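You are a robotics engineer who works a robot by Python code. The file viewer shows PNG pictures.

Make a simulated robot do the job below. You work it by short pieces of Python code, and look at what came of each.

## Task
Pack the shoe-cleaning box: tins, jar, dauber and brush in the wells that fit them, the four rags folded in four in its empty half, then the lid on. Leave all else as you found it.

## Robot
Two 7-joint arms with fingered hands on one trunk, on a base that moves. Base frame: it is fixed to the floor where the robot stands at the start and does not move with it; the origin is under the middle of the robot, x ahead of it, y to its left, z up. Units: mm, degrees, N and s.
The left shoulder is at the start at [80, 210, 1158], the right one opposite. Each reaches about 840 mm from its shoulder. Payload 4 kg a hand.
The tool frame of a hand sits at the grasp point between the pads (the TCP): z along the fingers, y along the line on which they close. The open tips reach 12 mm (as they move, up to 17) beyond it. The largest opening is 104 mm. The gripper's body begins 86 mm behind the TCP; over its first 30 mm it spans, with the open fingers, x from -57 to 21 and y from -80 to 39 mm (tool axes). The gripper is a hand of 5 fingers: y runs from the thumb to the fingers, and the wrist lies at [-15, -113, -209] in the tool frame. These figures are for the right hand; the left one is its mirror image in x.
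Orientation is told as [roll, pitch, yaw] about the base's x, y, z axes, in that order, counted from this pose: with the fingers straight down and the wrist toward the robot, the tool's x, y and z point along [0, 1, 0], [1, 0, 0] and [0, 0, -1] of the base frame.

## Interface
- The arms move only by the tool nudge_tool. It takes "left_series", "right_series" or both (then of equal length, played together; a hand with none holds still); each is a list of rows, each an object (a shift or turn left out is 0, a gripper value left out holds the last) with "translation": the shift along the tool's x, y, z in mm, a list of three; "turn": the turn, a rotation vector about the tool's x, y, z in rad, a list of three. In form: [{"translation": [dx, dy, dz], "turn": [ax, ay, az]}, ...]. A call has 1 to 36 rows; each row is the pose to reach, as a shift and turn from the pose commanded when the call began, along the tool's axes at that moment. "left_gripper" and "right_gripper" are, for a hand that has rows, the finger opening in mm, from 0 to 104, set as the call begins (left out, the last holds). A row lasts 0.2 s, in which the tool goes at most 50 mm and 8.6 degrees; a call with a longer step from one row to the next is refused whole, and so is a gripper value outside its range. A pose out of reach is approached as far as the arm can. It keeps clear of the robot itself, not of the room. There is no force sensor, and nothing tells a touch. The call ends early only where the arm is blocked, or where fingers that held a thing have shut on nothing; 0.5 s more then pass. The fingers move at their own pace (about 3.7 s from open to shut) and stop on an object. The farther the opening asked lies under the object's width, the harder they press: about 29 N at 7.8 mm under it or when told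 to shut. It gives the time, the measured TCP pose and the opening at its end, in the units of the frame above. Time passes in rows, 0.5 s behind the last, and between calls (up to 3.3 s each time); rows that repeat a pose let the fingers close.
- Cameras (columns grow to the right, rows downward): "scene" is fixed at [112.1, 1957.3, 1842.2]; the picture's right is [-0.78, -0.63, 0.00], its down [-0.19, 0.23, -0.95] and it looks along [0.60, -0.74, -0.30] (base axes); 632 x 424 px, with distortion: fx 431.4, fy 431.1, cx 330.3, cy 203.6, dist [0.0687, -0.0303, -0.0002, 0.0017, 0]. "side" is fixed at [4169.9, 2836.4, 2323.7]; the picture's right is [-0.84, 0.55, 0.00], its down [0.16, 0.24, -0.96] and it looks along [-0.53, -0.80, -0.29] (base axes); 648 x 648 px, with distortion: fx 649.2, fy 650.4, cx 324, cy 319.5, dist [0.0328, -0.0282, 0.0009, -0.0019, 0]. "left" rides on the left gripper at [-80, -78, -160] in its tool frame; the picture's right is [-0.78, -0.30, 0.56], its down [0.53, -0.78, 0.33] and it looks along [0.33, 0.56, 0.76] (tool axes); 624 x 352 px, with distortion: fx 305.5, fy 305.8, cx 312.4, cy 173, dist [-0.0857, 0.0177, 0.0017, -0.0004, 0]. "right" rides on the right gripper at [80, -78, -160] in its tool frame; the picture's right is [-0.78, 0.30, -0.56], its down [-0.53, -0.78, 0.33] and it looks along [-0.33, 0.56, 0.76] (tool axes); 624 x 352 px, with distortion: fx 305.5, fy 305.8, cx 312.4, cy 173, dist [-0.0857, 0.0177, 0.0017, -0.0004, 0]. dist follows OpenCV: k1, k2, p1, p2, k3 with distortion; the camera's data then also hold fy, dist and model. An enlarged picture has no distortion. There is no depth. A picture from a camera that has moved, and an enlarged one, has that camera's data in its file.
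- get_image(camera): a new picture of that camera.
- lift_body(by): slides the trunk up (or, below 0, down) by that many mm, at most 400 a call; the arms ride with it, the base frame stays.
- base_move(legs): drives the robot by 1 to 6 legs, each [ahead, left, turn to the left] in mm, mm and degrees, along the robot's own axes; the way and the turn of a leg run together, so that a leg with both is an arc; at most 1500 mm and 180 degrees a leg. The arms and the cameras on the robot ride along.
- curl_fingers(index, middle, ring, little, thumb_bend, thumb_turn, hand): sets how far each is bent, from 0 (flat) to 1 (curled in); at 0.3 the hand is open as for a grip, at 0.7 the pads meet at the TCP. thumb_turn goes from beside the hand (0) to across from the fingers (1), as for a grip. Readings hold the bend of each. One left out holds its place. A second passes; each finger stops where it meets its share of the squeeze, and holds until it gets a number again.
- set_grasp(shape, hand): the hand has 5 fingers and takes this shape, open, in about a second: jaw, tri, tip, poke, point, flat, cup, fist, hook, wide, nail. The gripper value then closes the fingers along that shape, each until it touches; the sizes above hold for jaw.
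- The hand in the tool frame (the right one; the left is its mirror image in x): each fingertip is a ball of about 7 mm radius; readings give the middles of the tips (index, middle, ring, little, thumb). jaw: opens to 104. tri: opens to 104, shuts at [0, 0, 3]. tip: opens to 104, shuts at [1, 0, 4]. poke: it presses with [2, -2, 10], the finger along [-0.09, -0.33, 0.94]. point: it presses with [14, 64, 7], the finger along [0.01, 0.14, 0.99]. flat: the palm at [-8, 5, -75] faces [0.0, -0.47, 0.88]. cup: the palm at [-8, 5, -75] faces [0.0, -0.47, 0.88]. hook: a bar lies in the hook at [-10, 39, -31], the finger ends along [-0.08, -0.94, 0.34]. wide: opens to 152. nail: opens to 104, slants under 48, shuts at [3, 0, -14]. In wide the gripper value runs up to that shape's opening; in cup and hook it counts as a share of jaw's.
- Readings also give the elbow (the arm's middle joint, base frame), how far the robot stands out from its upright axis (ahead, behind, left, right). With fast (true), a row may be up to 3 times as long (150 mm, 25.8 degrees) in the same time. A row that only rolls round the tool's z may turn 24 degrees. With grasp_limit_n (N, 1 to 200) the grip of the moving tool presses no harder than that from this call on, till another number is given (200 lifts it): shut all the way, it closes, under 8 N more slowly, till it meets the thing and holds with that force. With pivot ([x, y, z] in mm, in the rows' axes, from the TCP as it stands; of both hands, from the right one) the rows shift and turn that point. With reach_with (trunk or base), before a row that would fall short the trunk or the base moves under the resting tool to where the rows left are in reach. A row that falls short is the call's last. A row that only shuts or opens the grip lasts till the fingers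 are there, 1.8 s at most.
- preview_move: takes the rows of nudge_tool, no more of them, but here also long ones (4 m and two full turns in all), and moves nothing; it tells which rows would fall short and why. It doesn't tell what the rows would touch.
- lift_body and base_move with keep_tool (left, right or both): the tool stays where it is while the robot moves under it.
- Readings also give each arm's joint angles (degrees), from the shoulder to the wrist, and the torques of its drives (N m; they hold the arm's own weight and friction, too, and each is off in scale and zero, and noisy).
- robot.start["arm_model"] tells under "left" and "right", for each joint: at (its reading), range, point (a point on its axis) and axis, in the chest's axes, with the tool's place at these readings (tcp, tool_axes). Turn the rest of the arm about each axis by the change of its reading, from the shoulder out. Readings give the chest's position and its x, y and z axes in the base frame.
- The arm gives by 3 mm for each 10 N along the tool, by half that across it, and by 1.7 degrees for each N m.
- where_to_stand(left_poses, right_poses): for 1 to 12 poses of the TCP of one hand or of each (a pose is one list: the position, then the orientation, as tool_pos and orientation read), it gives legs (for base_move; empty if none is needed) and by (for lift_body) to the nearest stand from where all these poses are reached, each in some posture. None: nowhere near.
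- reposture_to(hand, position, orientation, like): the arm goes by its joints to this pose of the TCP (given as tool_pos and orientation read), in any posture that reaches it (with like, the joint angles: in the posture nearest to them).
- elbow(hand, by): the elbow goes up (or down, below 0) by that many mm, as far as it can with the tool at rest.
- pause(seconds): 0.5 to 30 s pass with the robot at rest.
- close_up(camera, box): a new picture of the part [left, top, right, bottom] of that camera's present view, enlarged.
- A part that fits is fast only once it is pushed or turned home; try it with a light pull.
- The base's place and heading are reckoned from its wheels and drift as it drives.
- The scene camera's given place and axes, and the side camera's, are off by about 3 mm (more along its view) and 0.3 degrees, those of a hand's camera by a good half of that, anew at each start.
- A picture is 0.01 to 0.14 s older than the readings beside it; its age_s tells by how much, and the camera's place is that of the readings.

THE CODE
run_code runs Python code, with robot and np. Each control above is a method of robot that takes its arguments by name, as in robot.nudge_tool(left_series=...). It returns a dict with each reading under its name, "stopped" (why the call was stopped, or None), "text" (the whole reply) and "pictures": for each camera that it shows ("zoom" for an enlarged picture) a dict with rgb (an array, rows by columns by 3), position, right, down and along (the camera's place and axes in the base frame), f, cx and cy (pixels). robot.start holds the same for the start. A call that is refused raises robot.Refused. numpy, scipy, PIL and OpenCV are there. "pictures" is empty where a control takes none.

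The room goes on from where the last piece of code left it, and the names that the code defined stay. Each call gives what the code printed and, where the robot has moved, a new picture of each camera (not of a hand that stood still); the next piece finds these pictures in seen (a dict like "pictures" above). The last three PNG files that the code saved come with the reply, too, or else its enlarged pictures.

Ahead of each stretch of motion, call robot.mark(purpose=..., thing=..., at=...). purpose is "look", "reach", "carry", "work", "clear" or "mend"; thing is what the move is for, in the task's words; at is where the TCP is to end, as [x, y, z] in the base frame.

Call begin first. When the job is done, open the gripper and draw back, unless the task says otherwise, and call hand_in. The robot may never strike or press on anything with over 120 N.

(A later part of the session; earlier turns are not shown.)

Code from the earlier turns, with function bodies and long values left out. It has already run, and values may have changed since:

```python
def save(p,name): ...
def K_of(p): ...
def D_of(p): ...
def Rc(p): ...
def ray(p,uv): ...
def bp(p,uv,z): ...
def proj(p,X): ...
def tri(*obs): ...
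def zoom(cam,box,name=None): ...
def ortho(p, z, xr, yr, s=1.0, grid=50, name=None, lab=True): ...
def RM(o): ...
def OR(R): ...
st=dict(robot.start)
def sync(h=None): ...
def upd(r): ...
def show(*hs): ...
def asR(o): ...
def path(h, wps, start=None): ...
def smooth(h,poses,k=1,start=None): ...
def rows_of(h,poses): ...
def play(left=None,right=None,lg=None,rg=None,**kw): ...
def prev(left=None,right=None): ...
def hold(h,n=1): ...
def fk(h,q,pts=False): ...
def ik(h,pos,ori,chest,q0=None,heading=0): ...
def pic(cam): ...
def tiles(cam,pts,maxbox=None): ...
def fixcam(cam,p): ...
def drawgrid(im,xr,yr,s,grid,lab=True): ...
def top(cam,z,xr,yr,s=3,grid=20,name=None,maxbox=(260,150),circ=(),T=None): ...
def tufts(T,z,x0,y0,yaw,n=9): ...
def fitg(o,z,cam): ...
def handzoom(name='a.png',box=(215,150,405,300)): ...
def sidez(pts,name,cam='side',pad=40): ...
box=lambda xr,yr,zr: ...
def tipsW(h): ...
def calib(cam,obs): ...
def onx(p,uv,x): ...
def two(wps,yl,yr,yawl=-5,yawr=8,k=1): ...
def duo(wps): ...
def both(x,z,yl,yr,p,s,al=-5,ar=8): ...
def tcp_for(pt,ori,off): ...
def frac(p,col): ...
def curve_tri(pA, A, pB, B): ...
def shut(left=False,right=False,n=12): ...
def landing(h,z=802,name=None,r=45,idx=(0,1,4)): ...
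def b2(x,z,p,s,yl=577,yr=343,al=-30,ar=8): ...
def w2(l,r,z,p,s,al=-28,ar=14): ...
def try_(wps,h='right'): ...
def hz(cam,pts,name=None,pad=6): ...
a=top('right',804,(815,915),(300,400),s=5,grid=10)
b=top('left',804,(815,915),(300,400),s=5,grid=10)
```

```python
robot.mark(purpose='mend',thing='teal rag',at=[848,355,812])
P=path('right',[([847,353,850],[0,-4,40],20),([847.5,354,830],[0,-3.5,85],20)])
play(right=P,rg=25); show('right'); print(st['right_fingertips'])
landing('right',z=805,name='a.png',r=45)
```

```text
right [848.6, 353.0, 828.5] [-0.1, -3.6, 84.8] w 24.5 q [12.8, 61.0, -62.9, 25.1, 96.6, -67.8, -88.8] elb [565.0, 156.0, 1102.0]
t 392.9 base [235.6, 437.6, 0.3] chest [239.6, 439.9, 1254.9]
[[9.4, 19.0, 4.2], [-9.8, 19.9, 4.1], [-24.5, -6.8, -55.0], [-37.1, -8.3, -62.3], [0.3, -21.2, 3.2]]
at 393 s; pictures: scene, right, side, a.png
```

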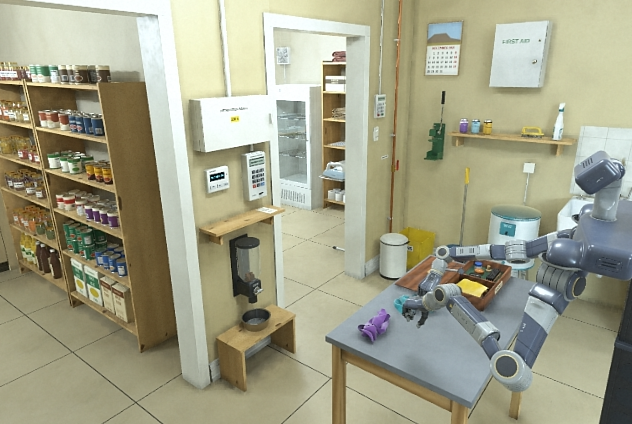

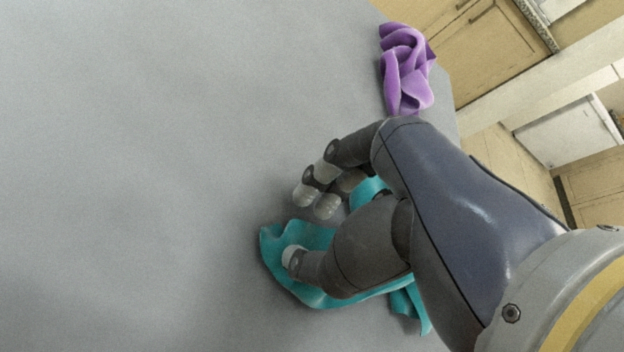

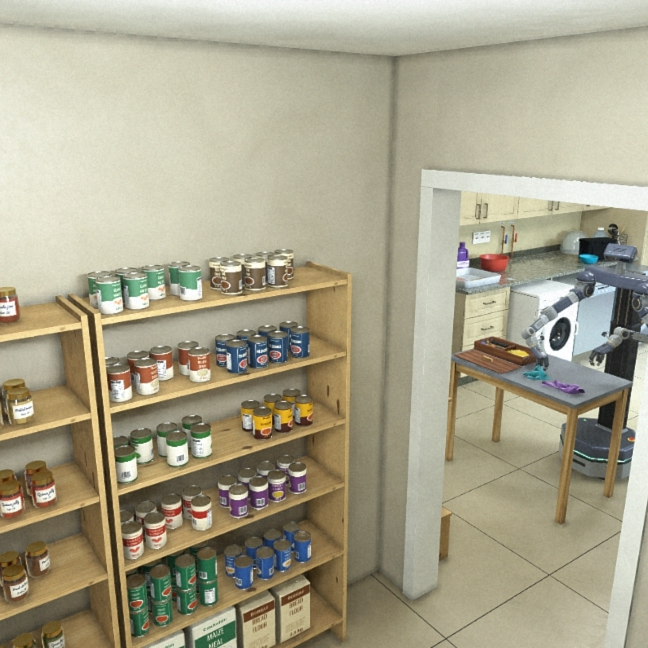

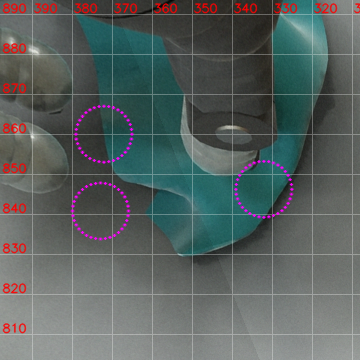

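```python
P=path('right',[([847.5,356.5,816],None,14),([847.5,356.5,808.5],[0,-3.3,85],10)])
play(right=P); show('right'); print(np.round(tipsW('right'),1)[[0,1,4]])
a=zoom('right',(220,150,390,310))
L2=hz('left',box((820,890),(320,385),(800,840)),'c.png')
save(a,'a.png')
```

```text
right off by 5.9 [ 1.1 -1.1  5.7]
right [848.6, 355.4, 814.2] [-0.3, -3.4, 84.7] w 25.3 q [9.6, 61.0, -61.3, 19.3, 97.2, -66.9, -92.4] elb [568.0, 170.0, 1101.0]
t 393.8 base [235.6, 437.6, 0.3] chest [236.4, 439.5, 1255.2]
[[841.  375.4 811.1]
 [860.2 374.5 811.3]
 [846.4 334.5 809.7]]
at 394 s; pictures: scene, right, side, c.png, a.png
```

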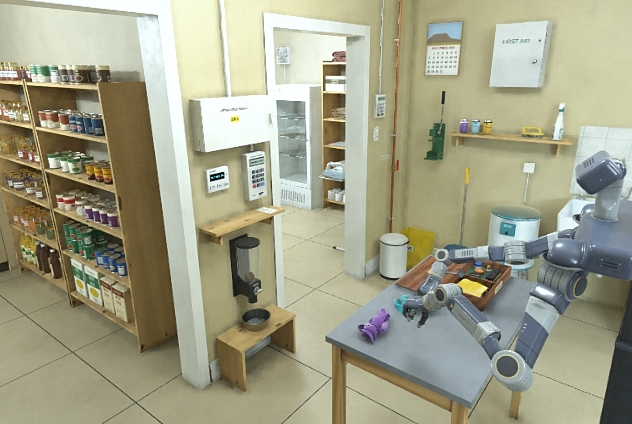

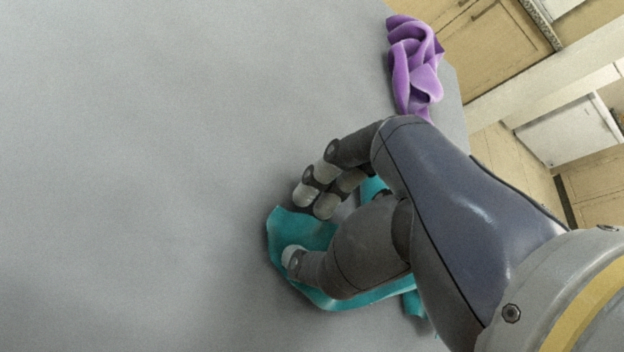

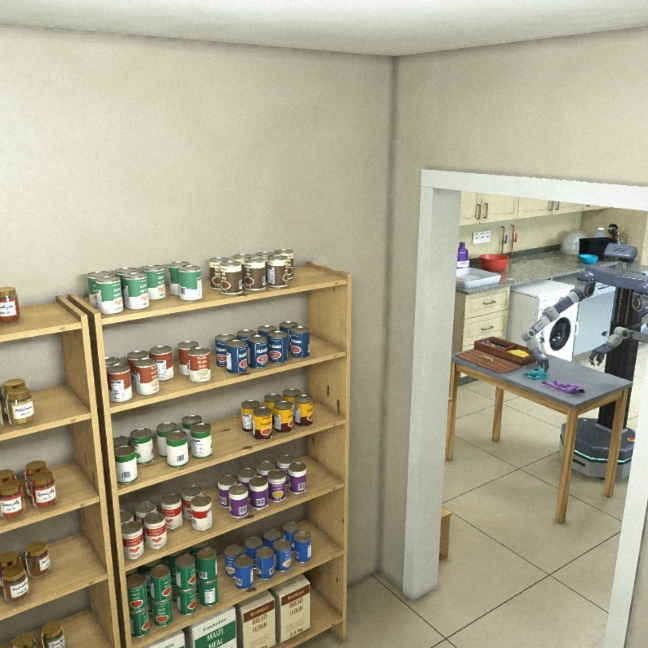

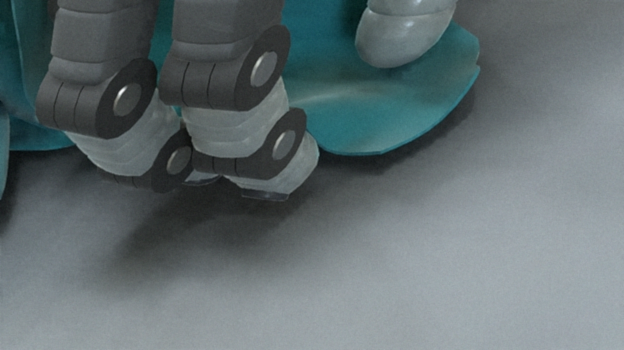

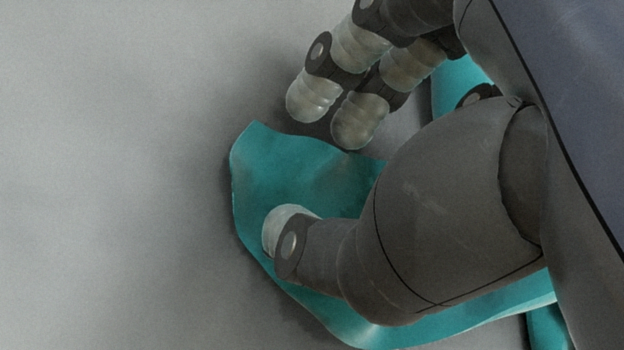

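```python
play(right=path('right',[([847.8,356.3,807.5],[0,-0.3,85],10)])); show('right'); print(np.round(tipsW('right'),1)[[0,1,4]])
a=zoom('right',(220,150,390,310))
shut(right=True,n=16); show('right'); print(np.round(tipsW('right'),1)[[0,1,4]],st['right_fingertips'])
b=zoom('right',(220,150,390,310))
L2=hz('left',box((820,890),(320,385),(800,840)),'c.png')
save(np.vstack([a['rgb'],b['rgb']]),'a.png')
```

```text
right off by 5.8 [ 2.3 -0.4  5.3]
right [850.1, 355.9, 812.8] [-0.3, -0.1, 84.6] w 25.6 q [8.6, 61.7, -63.0, 19.8, 95.0, -66.1, -89.2] elb [571.0, 174.0, 1105.0]
t 394.5 base [235.6, 437.6, 0.3] chest [237.0, 439.9, 1254.9]
[[842.6 375.7 808.6]
 [861.8 374.8 808.8]
 [846.9 334.8 809.4]]
right off by 5.2 [ 3.1 -0.8  4.1]
right [850.9, 355.5, 811.6] [-0.4, -0.3, 84.6] w 0.0 q [8.8, 61.5, -62.9, 20.0, 95.1, -66.0, -89.6] elb [570.0, 173.0, 1104.1]
t 396.6 base [235.7, 437.6, 0.3] chest [238.0, 439.7, 1254.9]
[[841.8 354.5 809. ]
 [858.4 352.6 810.1]
 [849.1 342.8 809.4]] [[9.0, -1.9, 2.5], [-7.7, -2.2, 1.5], [-25.0, -7.0, -61.0], [-35.8, -7.3, -66.7], [0.6, -12.8, 2.1]]
at 397 s; pictures: scene, right, side, c.png, a.png
```

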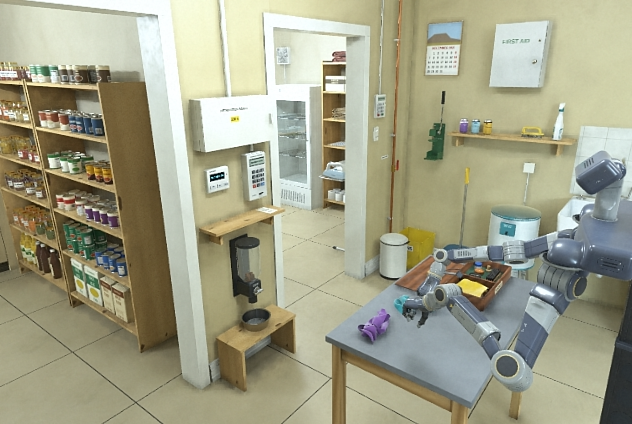

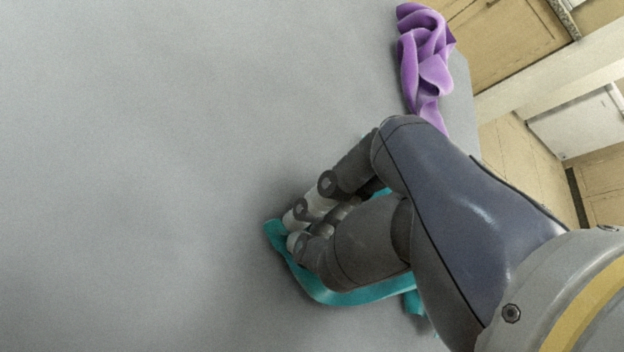

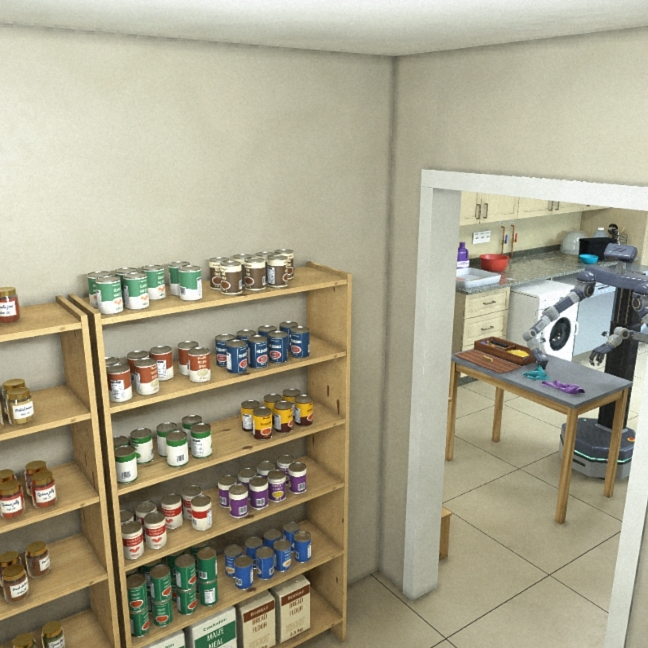

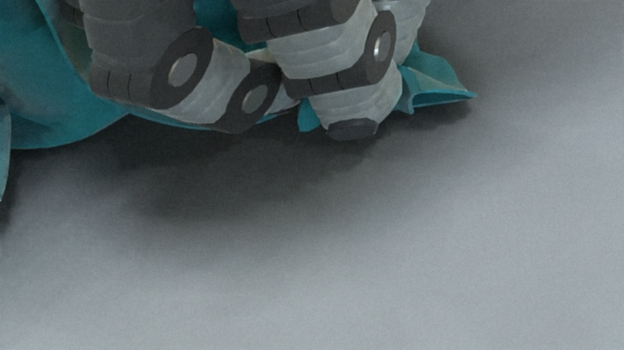

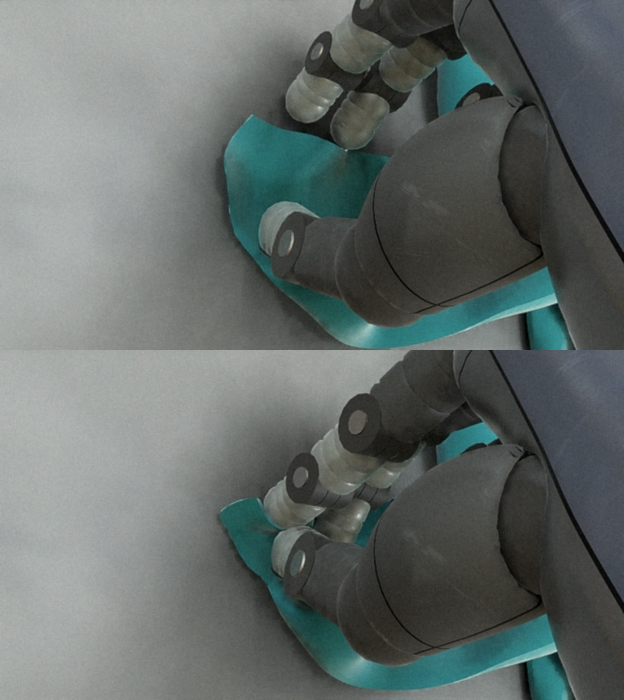

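```python
robot.mark(purpose='work',thing='teal rag',at=[740,440,1150])
play(right=path('right',[([845,354,855],[0,-3,80],13)])); show('right'); print(st['right_fingertips'])
a=zoom('right',(200,130,390,320),'a.png')
B=sidez(box((815,1000),(300,470),(800,890)),'b.png',cam='side',pad=10)
L2=hz('left',box((810,915),(300,400),(800,870)),'c.png')
```

```text
right [844.7, 353.2, 853.7] [0.0, -2.9, 80.1] w 0.0 q [18.8, 60.3, -66.1, 37.6, 93.2, -65.5, -76.4] elb [554.0, 131.0, 1100.0]
t 398.2 base [235.6, 437.6, 0.3] chest [239.1, 439.5, 1256.0]
[[5.2, -0.7, 2.5], [-9.5, -3.7, 2.1], [-25.1, -4.6, -65.3], [-36.9, -4.7, -70.2], [0.6, -10.0, 1.8]]
at 399 s; pictures: scene, right, side, a.png, b.png, c.png
```

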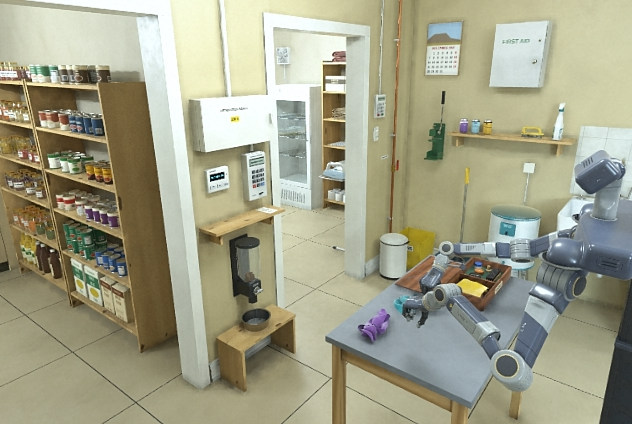

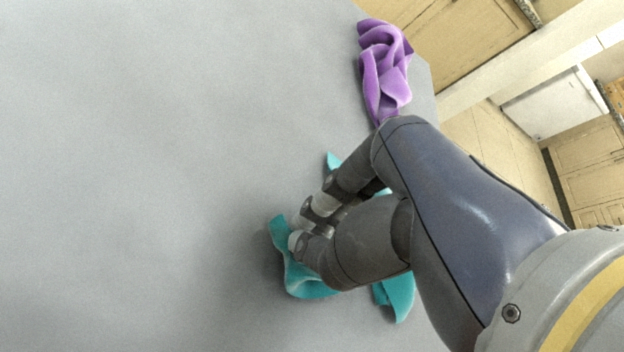

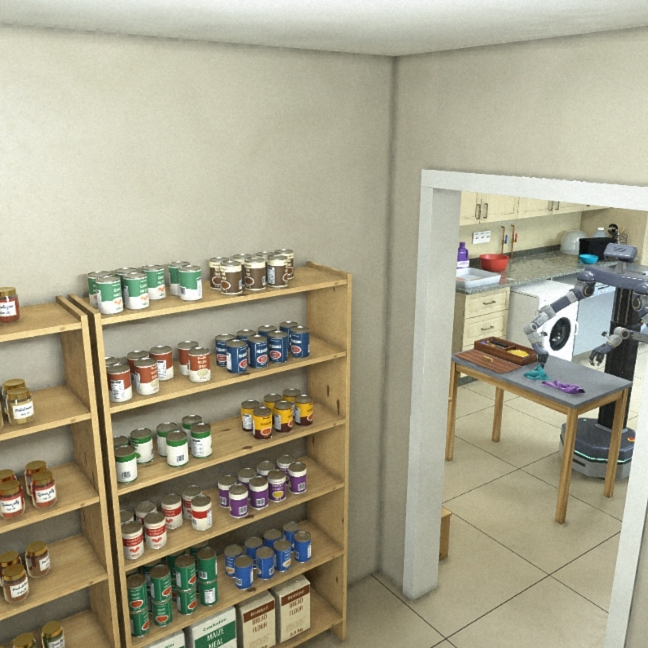

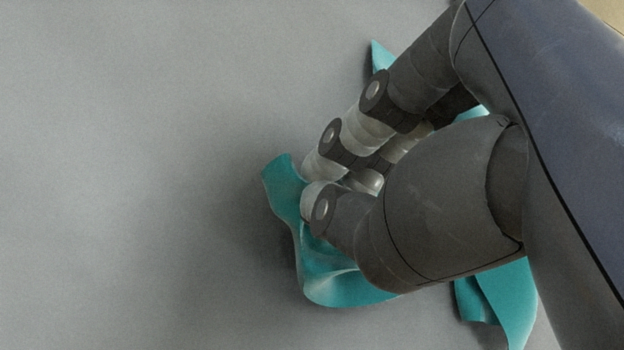

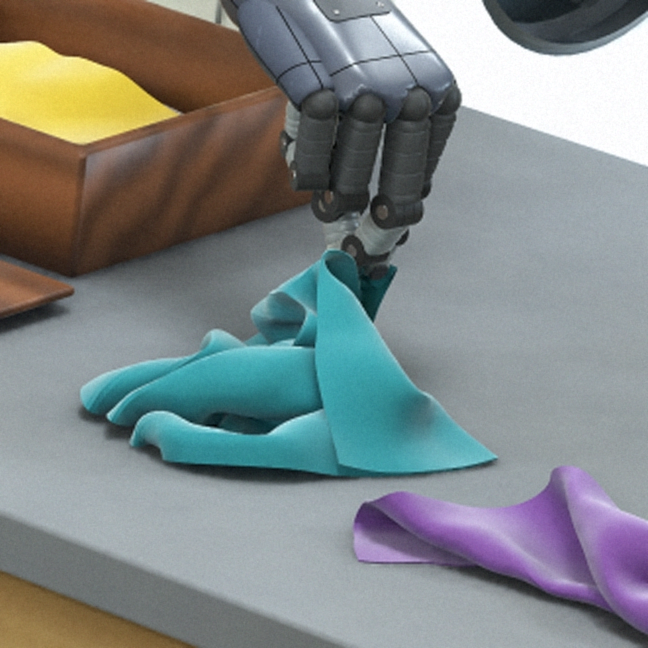

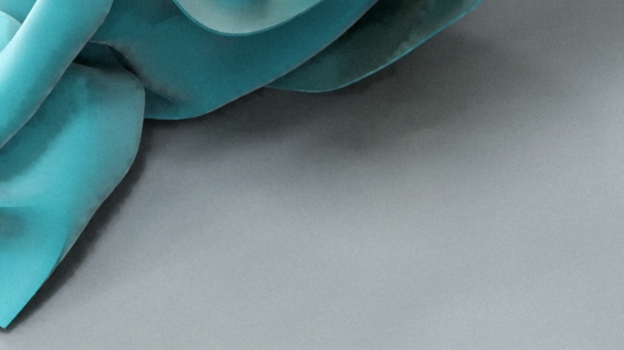

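```python
P=try_([([850,365,960],[0,-5,65],26),([840,385,1070],[0,-15,40],28),([780,420,1175],[0,-30,20],28)])
```

```text
15 every row is in reach
right fingertips at the last pose, as now bent (base frame): [[780.0, 422.0, 1172.0], [780.0, 409.0, 1170.0], [753.0, 383.0, 1227.0], [754.0, 371.0, 1232.0], [771.0, 416.0, 1166.0]]
at 399 s; pictures: scene, side
```

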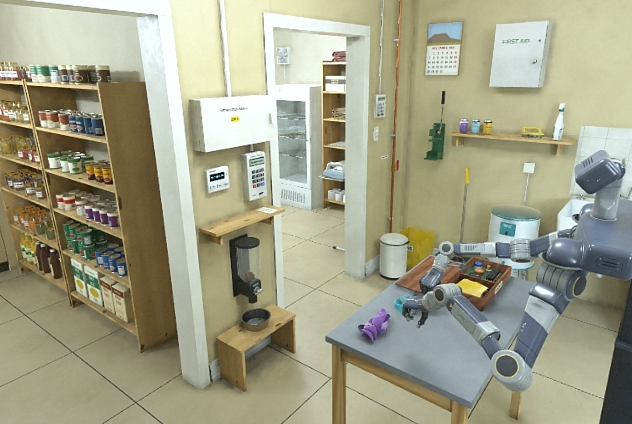

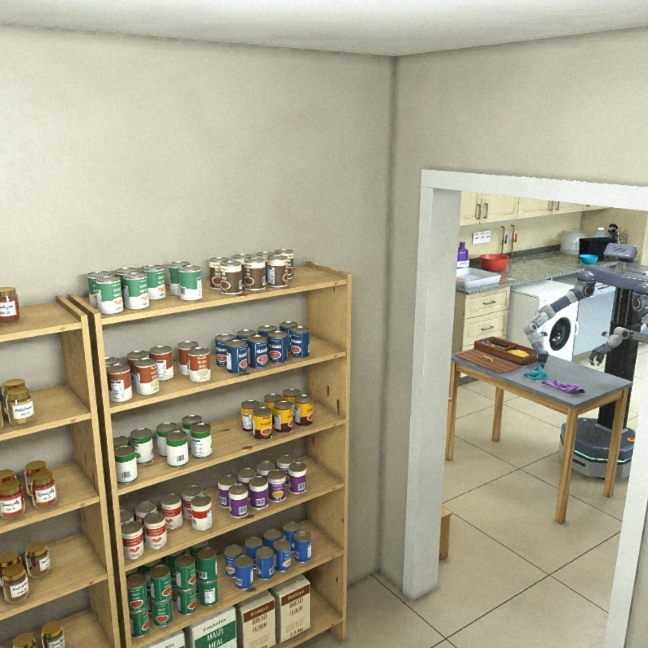

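```python
play(right=P); show('right'); print(st['right_fingertips'])
robot.pause(seconds=1.0)
A=sidez(box((700,880),(340,500),(800,1190)),'a.png',cam='scene',pad=10)
B=sidez(box((700,880),(340,500),(800,1190)),'b.png',cam='side',pad=10)
```

```text
right [779.3, 419.3, 1173.8] [0.0, -30.5, 19.9] w 0.0 q [29.4, 70.5, -65.6, 113.4, 26.4, -75.8, 49.3] elb [552.0, 77.0, 1147.0]
t 402.4 base [235.6, 437.6, 0.3] chest [238.6, 440.1, 1255.2]
[[2.6, 1.1, 3.1], [-10.3, -4.9, 2.5], [-25.1, -4.6, -65.3], [-36.9, -4.7, -70.2], [1.4, -11.0, 1.8]]
at 404 s; pictures: scene, right, side, a.png, b.png
```

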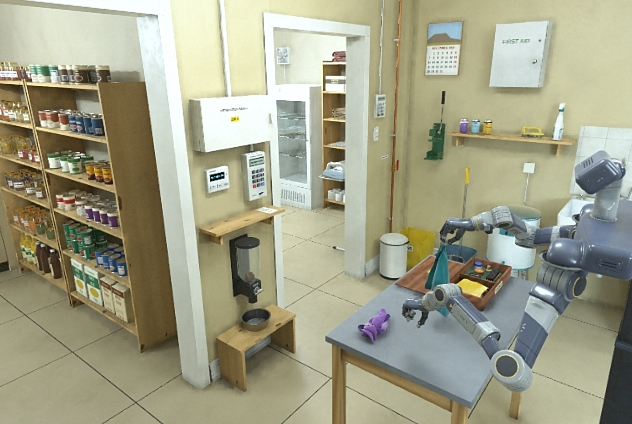

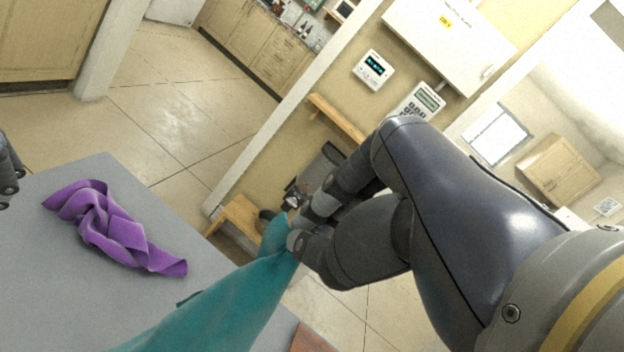

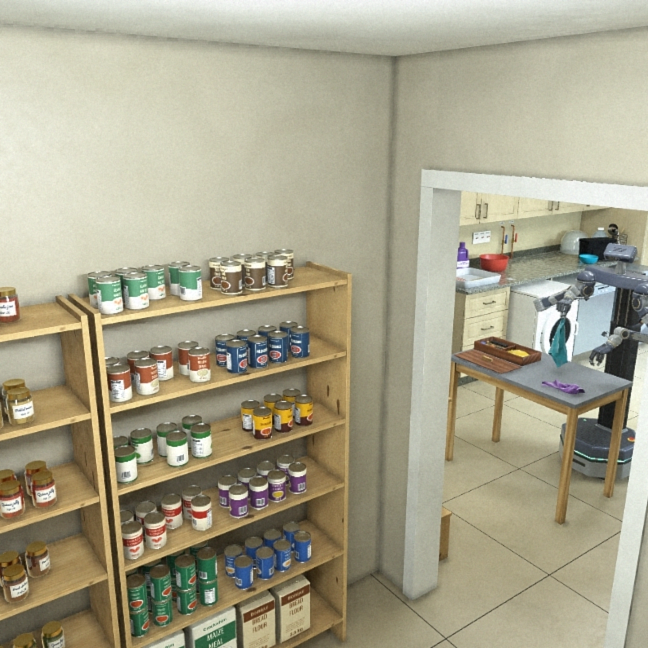

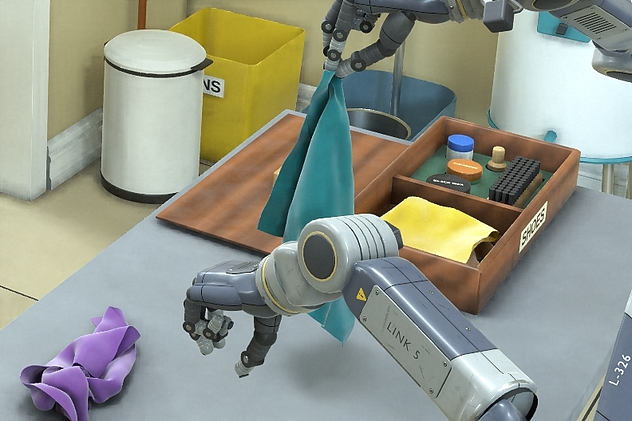

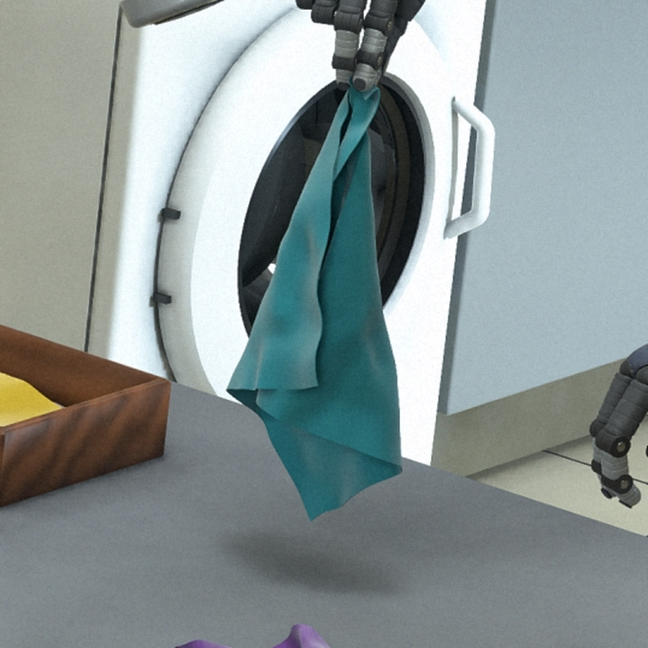

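```python
A=sidez(box((730,860),(360,480),(870,1000)),'a.png',cam='scene',pad=10)
B=sidez(box((730,860),(360,480),(870,1000)),'b.png',cam='side',pad=10)
Lp=pic('left'); Rp=pic('right'); save(np.vstack([Lp['rgb'],Rp['rgb']]),'c.png')
```

```text
at 406 s; pictures: a.png, b.png, c.png
```

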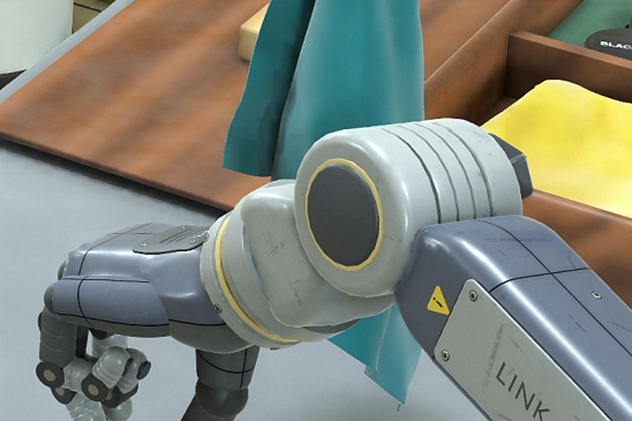

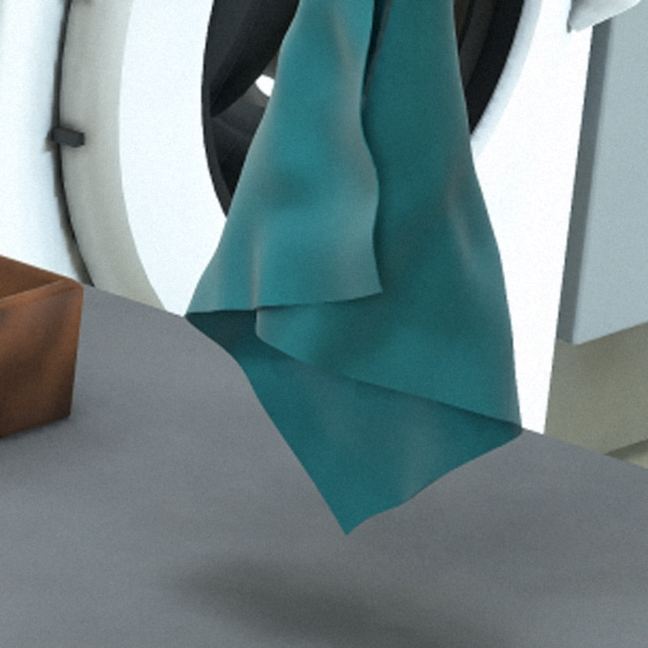

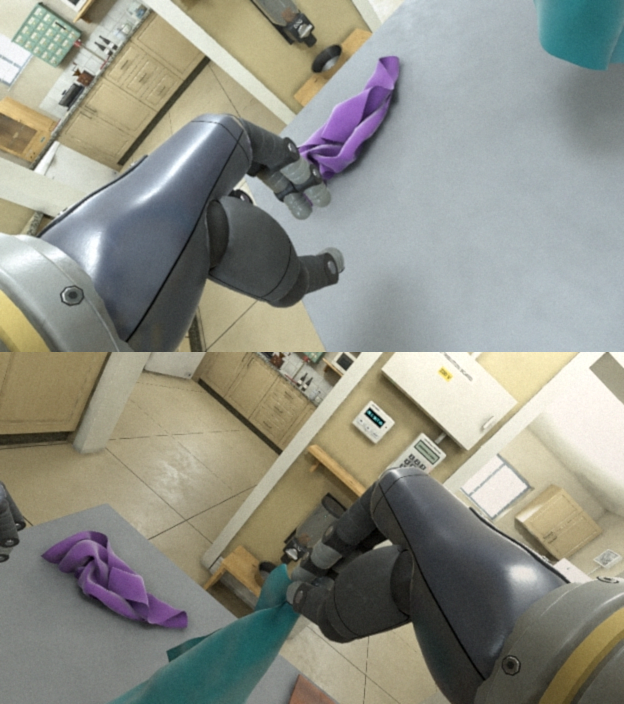

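```python
Rz=zoom('right',(90,240,300,352),'a.png')
print('T2',tri((A,(222,168)),(B,(382,293))),tri((A,(222,168)),(B,(382,293)),(Rp,(167,299))),tri((A,(222,168)),(B,(382,293)),(Rp,(174,309))))
print('edge',curve_tri(A,[(232,125),(245,88),(252,50),(265,10)],B,[(382,293),(374,240),(378,190),(362,130),(368,60),(376,0)]).round(1))
print('T3',tri((A,(402,404)),(B,(346,535))))
print('fold +y',tri((B,(521,433)),(Lp,(541,45))))
print('fold -y',tri((B,(186,317)),(A,(272,176))))
```

```text
T2 (array([826. , 464.3, 965.6]), [2.1, 2.1]) (array([827.5, 463.5, 966.2]), [3.3, 1.8, 2.9]) (array([826.5, 456.7, 963.8]), [5.0, 6.2, 7.6])
edge [[ 825.8  457.9  984.7    0.1]
 [ 822.2  453.8 1004.9    0. ]
 [ 823.1  447.1 1023.1    0.3]
 [ 820.3  441.8 1043.8    0.2]]
T3 (array([747.1, 403. , 829.7]), [0.1, 0.1])
fold +y (array([764.7, 484.9, 908.1]), [6.2, 6.2])
fold -y (array([834.9, 384.1, 928.9]), [6.7, 6.7])
at 406 s; pictures: a.png
```

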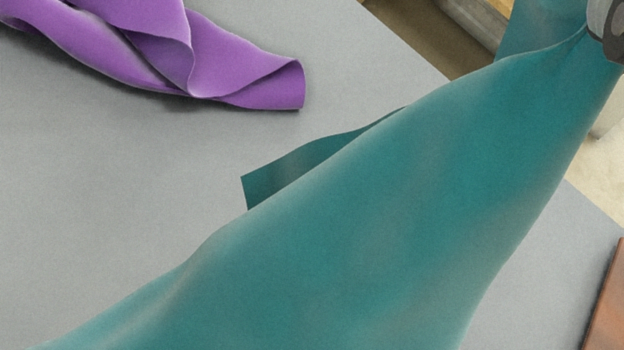

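```python
ch=np.array(st['chest position']); q=st['left_joint angles']
for p,o in [([826,510,996],[-72,0,0]),([826,450,979],[-72,0,0]),([830,540,1050],[-35,-5,-40]),([815,600,1085],[0,-10,-80]),([815,480,950],[0,-5,-80]),([815,370,885],[0,-5,-80]),([815,590,820],[0,0,-80])]:
    q,e,el=ik('left',p,o,ch,q); print(p,o,q,e,el)
q=st['right_joint angles']
for p,o in [([690,500,1130],[0,-20,55]),([595,600,1085],[0,-8,95]),([595,480,950],[0,-5,95]),([595,370,885],[0,-5,95]),([595,590,820],[0,0,95])]:
    q,e,el=ik('right',p,o,ch,q); print(p,o,q,e,el)
P=try_([([800,590,975],[-40,-5,-8],25),([826,515,997],[-72,0,0],20)],'left')
```

```text
[826, 510, 996] [-72, 0, 0] [ 44.  35. -57.  75.  94. -45.  11.] 0.0 [ 421.  775. 1004.]
[826, 450, 979] [-72, 0, 0] [ 37.  33. -59.  74.  91. -37.  13.] 0.0 [ 432.  757. 1000.]
[830, 540, 1050] [-35, -5, -40] [ 32.  67. -56.  56.  98. -76. -17.] 0.0 [ 538.  806. 1128.]
[815, 600, 1085] [0, -10, -80] [ 36.  73. -55.  60.  98. -88. -60.] 0.0 [ 537.  828. 1159.]
[815, 480, 950] [0, -5, -80] [ 22.  62. -64.  59.  87. -70. -57.] 0.0 [ 551.  765. 1109.]
[815, 370, 885] [0, -5, -80] [  4.  60. -64.  44.  86. -57. -57.] 0.0 [ 570.  686. 1099.]
[815, 590, 820] [0, 0, -80] [ 27.  55. -65.  42.  87. -68. -80.] 0.0 [ 522.  775. 1077.]
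[690, 500, 1130] [0, -20, 55] [ 26.  68. -65. 111.  57. -66.  20.] 0.0 [ 555.   91. 1135.]
[595, 600, 1085] [0, -8, 95] [  4.  70. -64.  93.  80. -71. -15.] 0.0 [ 593.  192. 1143.]
[595, 480, 950] [0, -5, 95] [ 33.  52. -83. 102.  76. -67. -34.] 0.0 [ 505.   85. 1070.]
[595, 370, 885] [0, -5, 95] [ 60.  47. -96. 101.  82. -69. -58.] 0.0 [ 412.   27. 1053.]
[595, 590, 820] [0, 0, 95] [  5.  48. -86.  74.  68. -50. -32.] 0.0 [ 537.  190. 1055.]
10 every row is in reach
left fingertips at the last pose, as now bent (base frame): [[847.0, 509.0, 1004.0], [847.0, 514.0, 988.0], [820.0, 576.0, 991.0], [819.0, 585.0, 981.0], [806.0, 512.0, 997.0]]
at 406 s; pictures: scene, side
```

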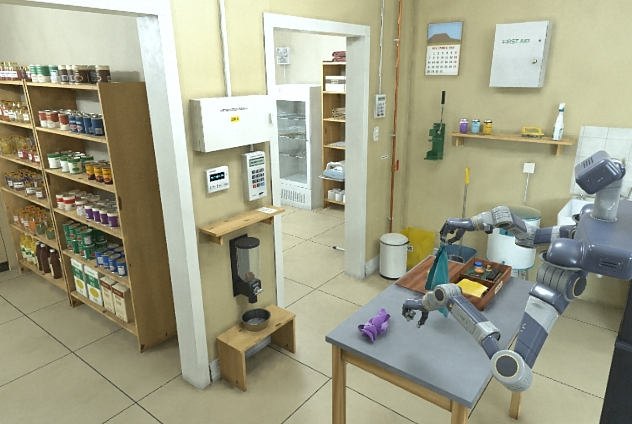

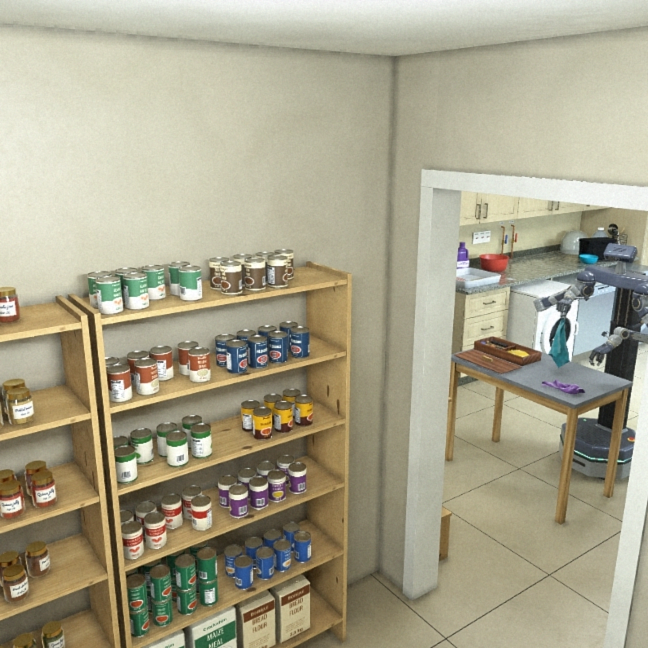

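```python
robot.mark(purpose='reach',thing='teal rag',at=[826,450,979])
play(left=P,lg=31); show('left')
A=sidez(box((760,860),(400,530),(920,1030)),'a.png',cam='scene',pad=10)
B=sidez(box((760,860),(400,530),(920,1030)),'b.png',cam='side',pad=10)
Lz=zoom('left',(230,110,470,320),'c.png')
```

```text
left [826.4, 515.4, 997.7] [-72.1, 0.3, 0.1] w 31.7 q [45.6, 35.8, -58.7, 75.2, 94.4, -45.4, 11.3] elb [419.0, 781.0, 1006.0]
t 408.8 base [235.6, 437.6, 0.3] chest [239.3, 439.1, 1255.7]
at 409 s; pictures: scene, left, side, a.png, b.png, c.png
```

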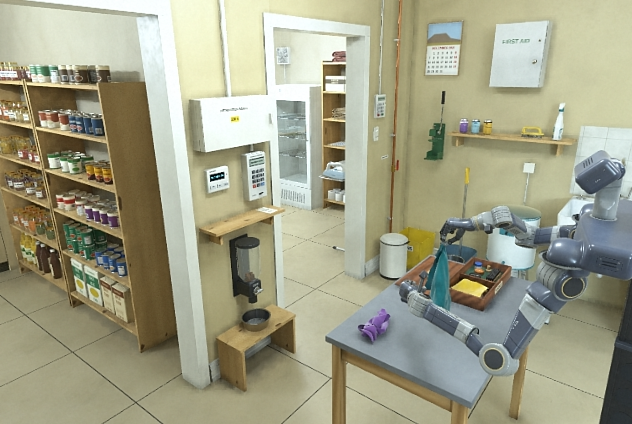

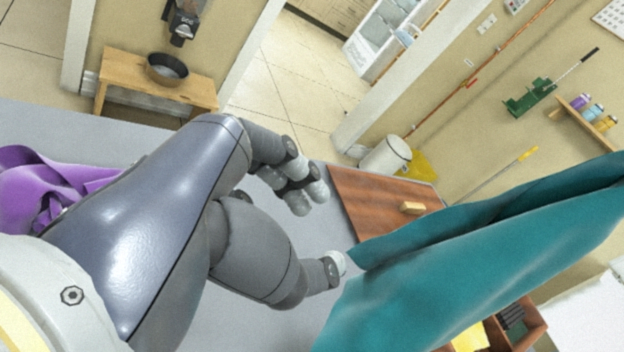

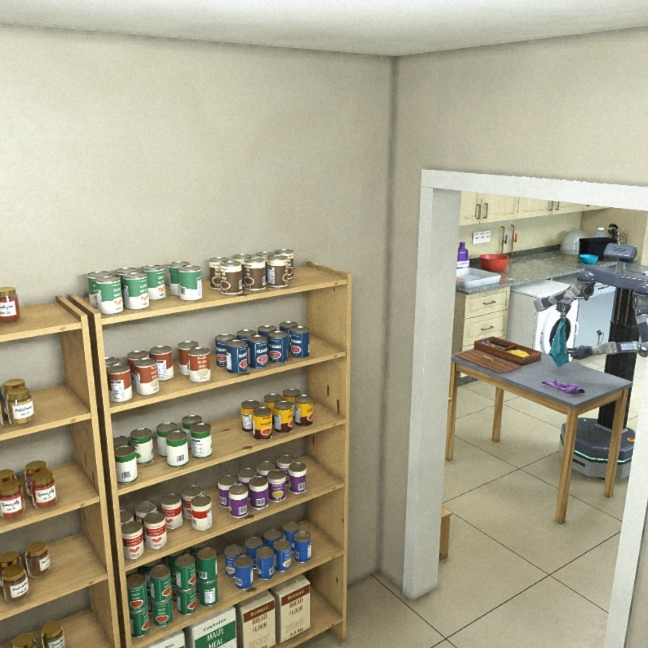

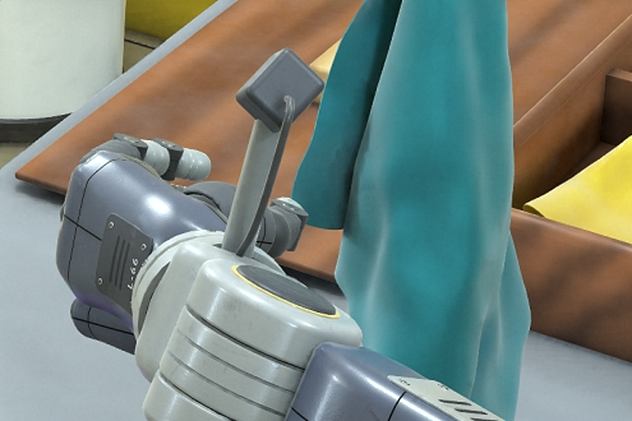

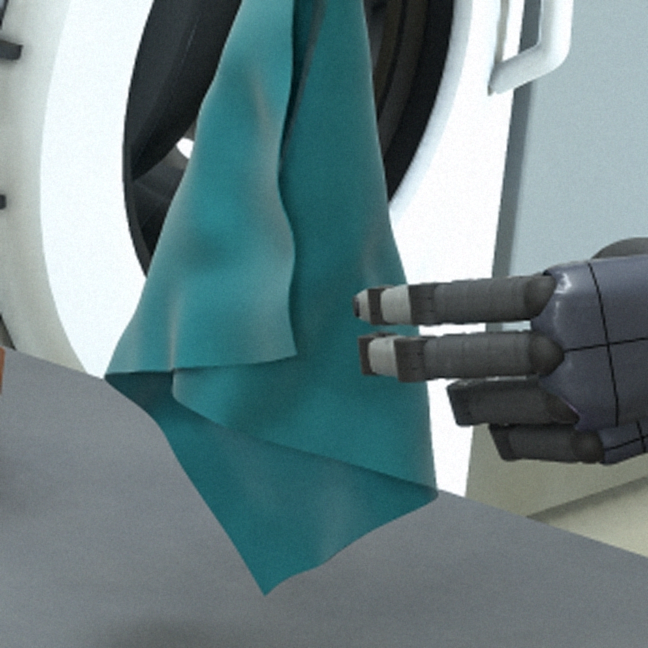

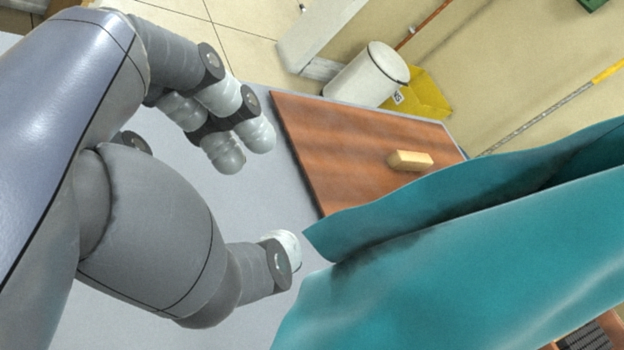

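```python
T2,e=tri((B,(297,356)),(Lz,(302,231))); print(T2,e, tri((B,(297,356)),(Lz,(302,231)),(A,(291,215))))
R=RM([-72,0,0]); print(R.round(2))
g=np.array(T2)+np.array([-0.5,-13,13.5]); print(g)
P=path('left',[(g+np.array([0,30,9]),None,18),(g,None,10)])
play(left=P); show('left')
Lz2=zoom('left',(230,130,430,310),'c.png')
B2=sidez(box((780,860),(410,500),(930,1020)),'b.png',cam='side',pad=10)
```

```text
[827.9 462.4 966.8] [0.7, 0.7] (array([827.3, 462. , 966.3]), [1.0, 0.9, 0.9])
[[ 0.    1.    0.  ]
 [ 0.31  0.   -0.95]
 [-0.95  0.   -0.31]]
[827.4 449.4 980.3]
left [827.8, 449.4, 980.4] [-72.0, 0.3, 0.1] w 31.7 q [37.4, 34.6, -60.8, 74.1, 91.1, -35.8, 14.2] elb [433.0, 762.0, 1003.0]
t 410.6 base [235.6, 437.6, 0.3] chest [239.2, 438.9, 1255.6]
at 411 s; pictures: scene, left, side, c.png, b.png
```

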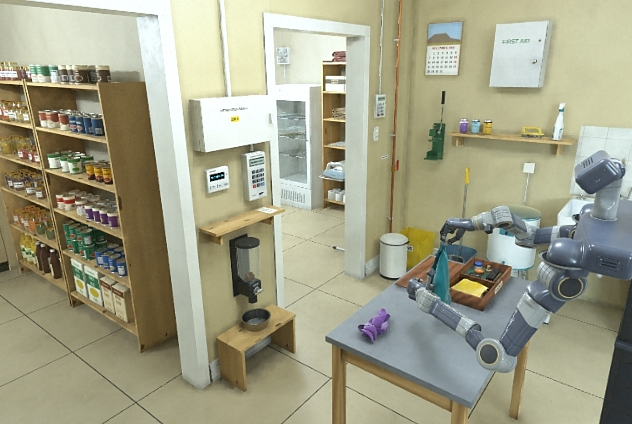

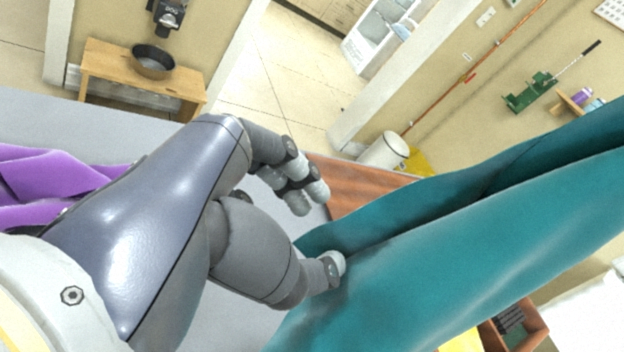

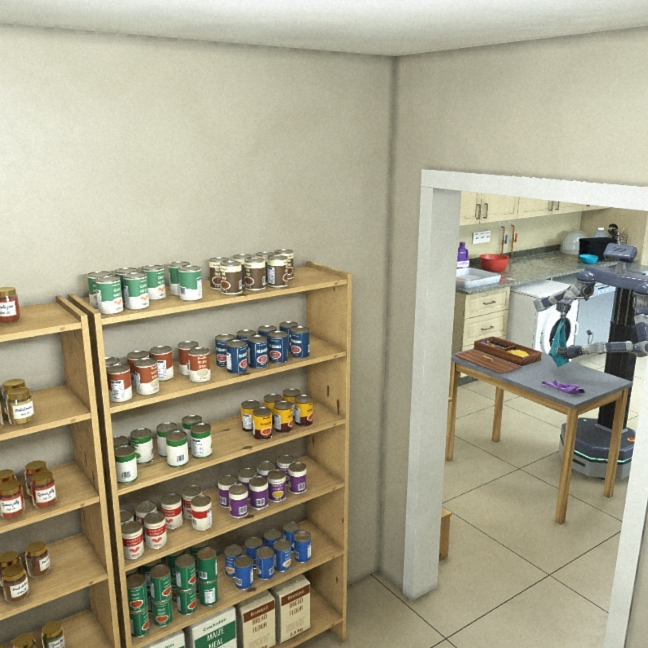

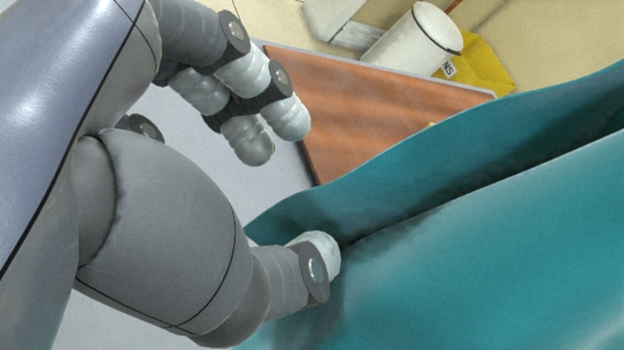

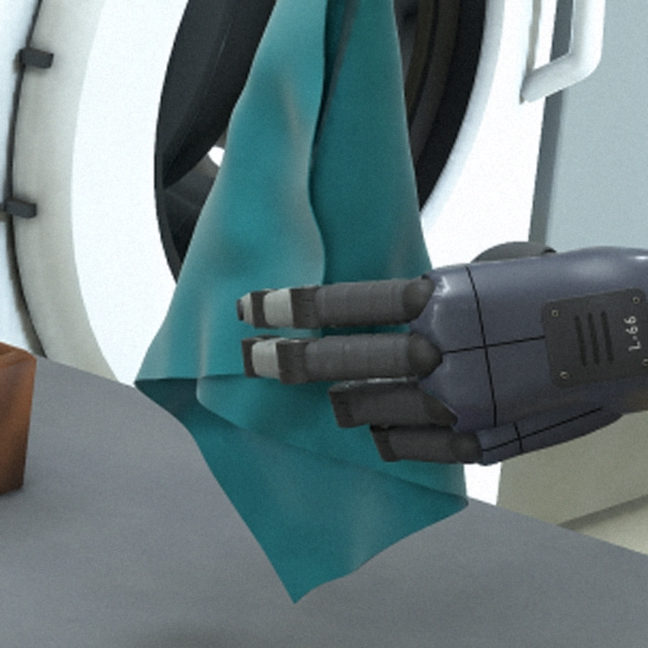

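```python
shut(left=True,n=12); show(); print(st['left_fingertips'],st['right_fingertips'])
Lz2=zoom('left',(230,130,430,310),'c.png')
PL,PR=duo([([840,500,1000],[-55,0,-20],[735,450,1150],[0,-25,40],22),
           ([838,560,1045],[-28,-3,-50],[660,520,1120],[0,-16,68],22),
           ([815,600,1085],[0,-8,-78],[607,600,1085],[0,-8,95],22)])
print([round(float(np.linalg.norm(a[0]-b[0]))) for a,b in zip(PL,PR)])
r=robot.preview_move(left_series=rows_of('left',PL),right_series=rows_of('right',PR)); print(r['text'][:300])
```

```text
left [828.0, 449.8, 980.8] [-72.0, 0.3, 0.1] w 0.0 q [37.4, 34.6, -60.8, 74.1, 91.1, -35.8, 14.3] elb [433.0, 762.0, 1003.0]
right [779.8, 418.6, 1173.2] [0.0, -30.4, 20.0] w 0.0 q [29.4, 70.5, -65.6, 113.4, 26.5, -75.7, 49.2] elb [552.0, 77.0, 1148.0]
t 413.7 base [235.6, 437.6, 0.3] chest [239.2, 439.1, 1255.6]
[[-9.4, 2.7, 4.5], [11.3, 0.7, 4.9], [25.3, -7.8, -61.2], [36.2, -7.9, -66.0], [-0.2, -6.9, 4.3]] [[2.6, 1.1, 3.1], [-10.3, -4.9, 2.5], [-25.1, -4.6, -65.3], [-36.9, -4.7, -70.2], [1.4, -11.0, 1.8]]
[197, 193, 190, 189, 187, 186, 187, 191, 195, 196, 197, 199, 203, 208]
every row is in reach
left fingertips at the last pose, as now bent (base frame): [[807.0, 594.0, 1082.0], [824.0, 600.0, 1080.0], [836.0, 622.0, 1147.0], [847.0, 625.0, 1151.0], [812.0, 606.0, 1080.0]]
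right fingertips at the last pose, as now bent (base frame): [[603.0, 600.0, 1080.0], [617.0, 595
at 414 s; pictures: scene, left, side, c.png
```

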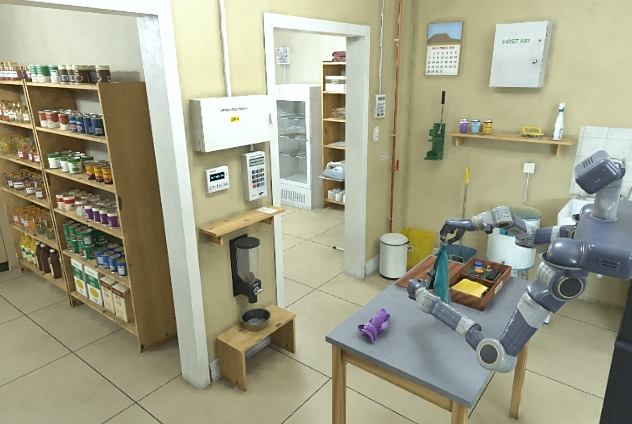

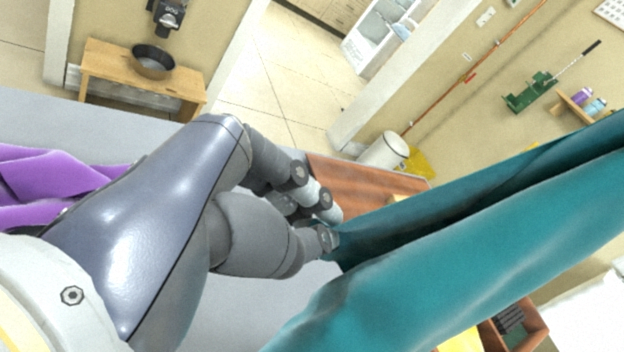

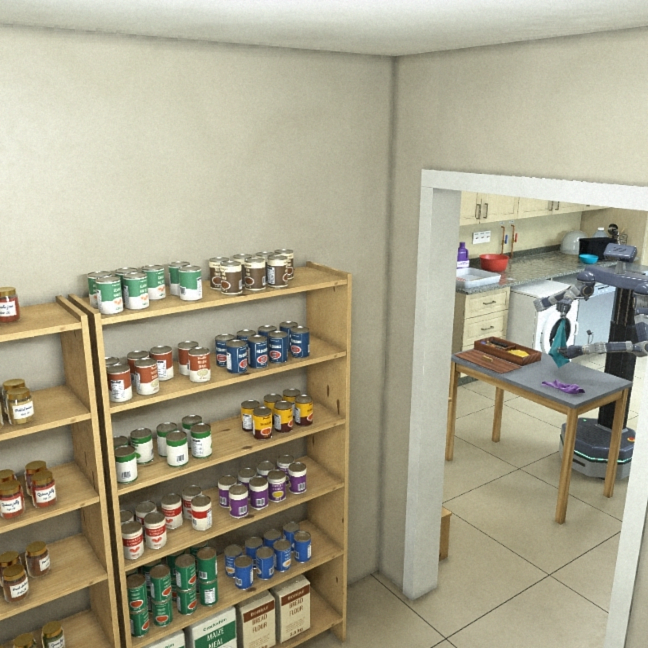

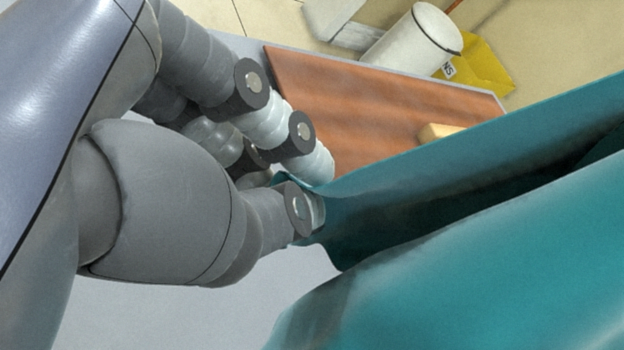

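```python
PL,PR=duo([([840,500,1000],[-55,0,-20],[735,450,1150],[0,-25,40],22),
           ([836,560,1050],[-28,-3,-50],[660,520,1122],[0,-16,68],22),
           ([808,600,1090],[0,-8,-80],[610,600,1090],[0,-8,95],22)])
print([round(float(np.linalg.norm(a[0]-b[0]))) for a,b in zip(PL,PR)])
robot.mark(purpose='work',thing='teal rag',at=[808,600,1090])
play(left=PL,right=PR); show(); print(st['left_fingertips'],st['right_fingertips'])
A=sidez(box((560,850),(560,640),(810,1110)),'a.png',cam='scene',pad=10)
B=sidez(box((560,850),(560,640),(810,1110)),'b.png',cam='side',pad=10)
handzoom('c.png')
```

```text
[197, 193, 190, 188, 186, 184, 185, 189, 192, 192, 191, 192, 194, 198]
left [807.8, 600.7, 1090.6] [0.0, -7.9, -79.8] w 0.0 q [36.9, 75.1, -56.8, 63.7, 99.3, -87.6, -56.7] elb [534.0, 836.0, 1167.0]
right [609.5, 599.6, 1088.4] [-0.1, -8.1, 94.8] w 0.0 q [6.7, 76.3, -70.4, 91.4, 87.0, -65.6, -15.3] elb [602.0, 178.0, 1177.0]
t 418.0 base [235.6, 437.6, 0.3] chest [239.7, 440.1, 1254.7]
[[-10.4, 3.8, 3.9], [7.9, 0.9, 4.3], [24.5, -3.5, -64.5], [37.1, -5.9, -70.9], [-1.9, -7.4, 4.4]] [[3.0, 0.3, 4.9], [-10.1, -10.9, -1.0], [-25.1, -4.6, -65.3], [-36.9, -4.7, -70.2], [0.9, -9.3, 2.5]]
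at 419 s; pictures: scene, right, left, side, a.png, b.png, c.png
```

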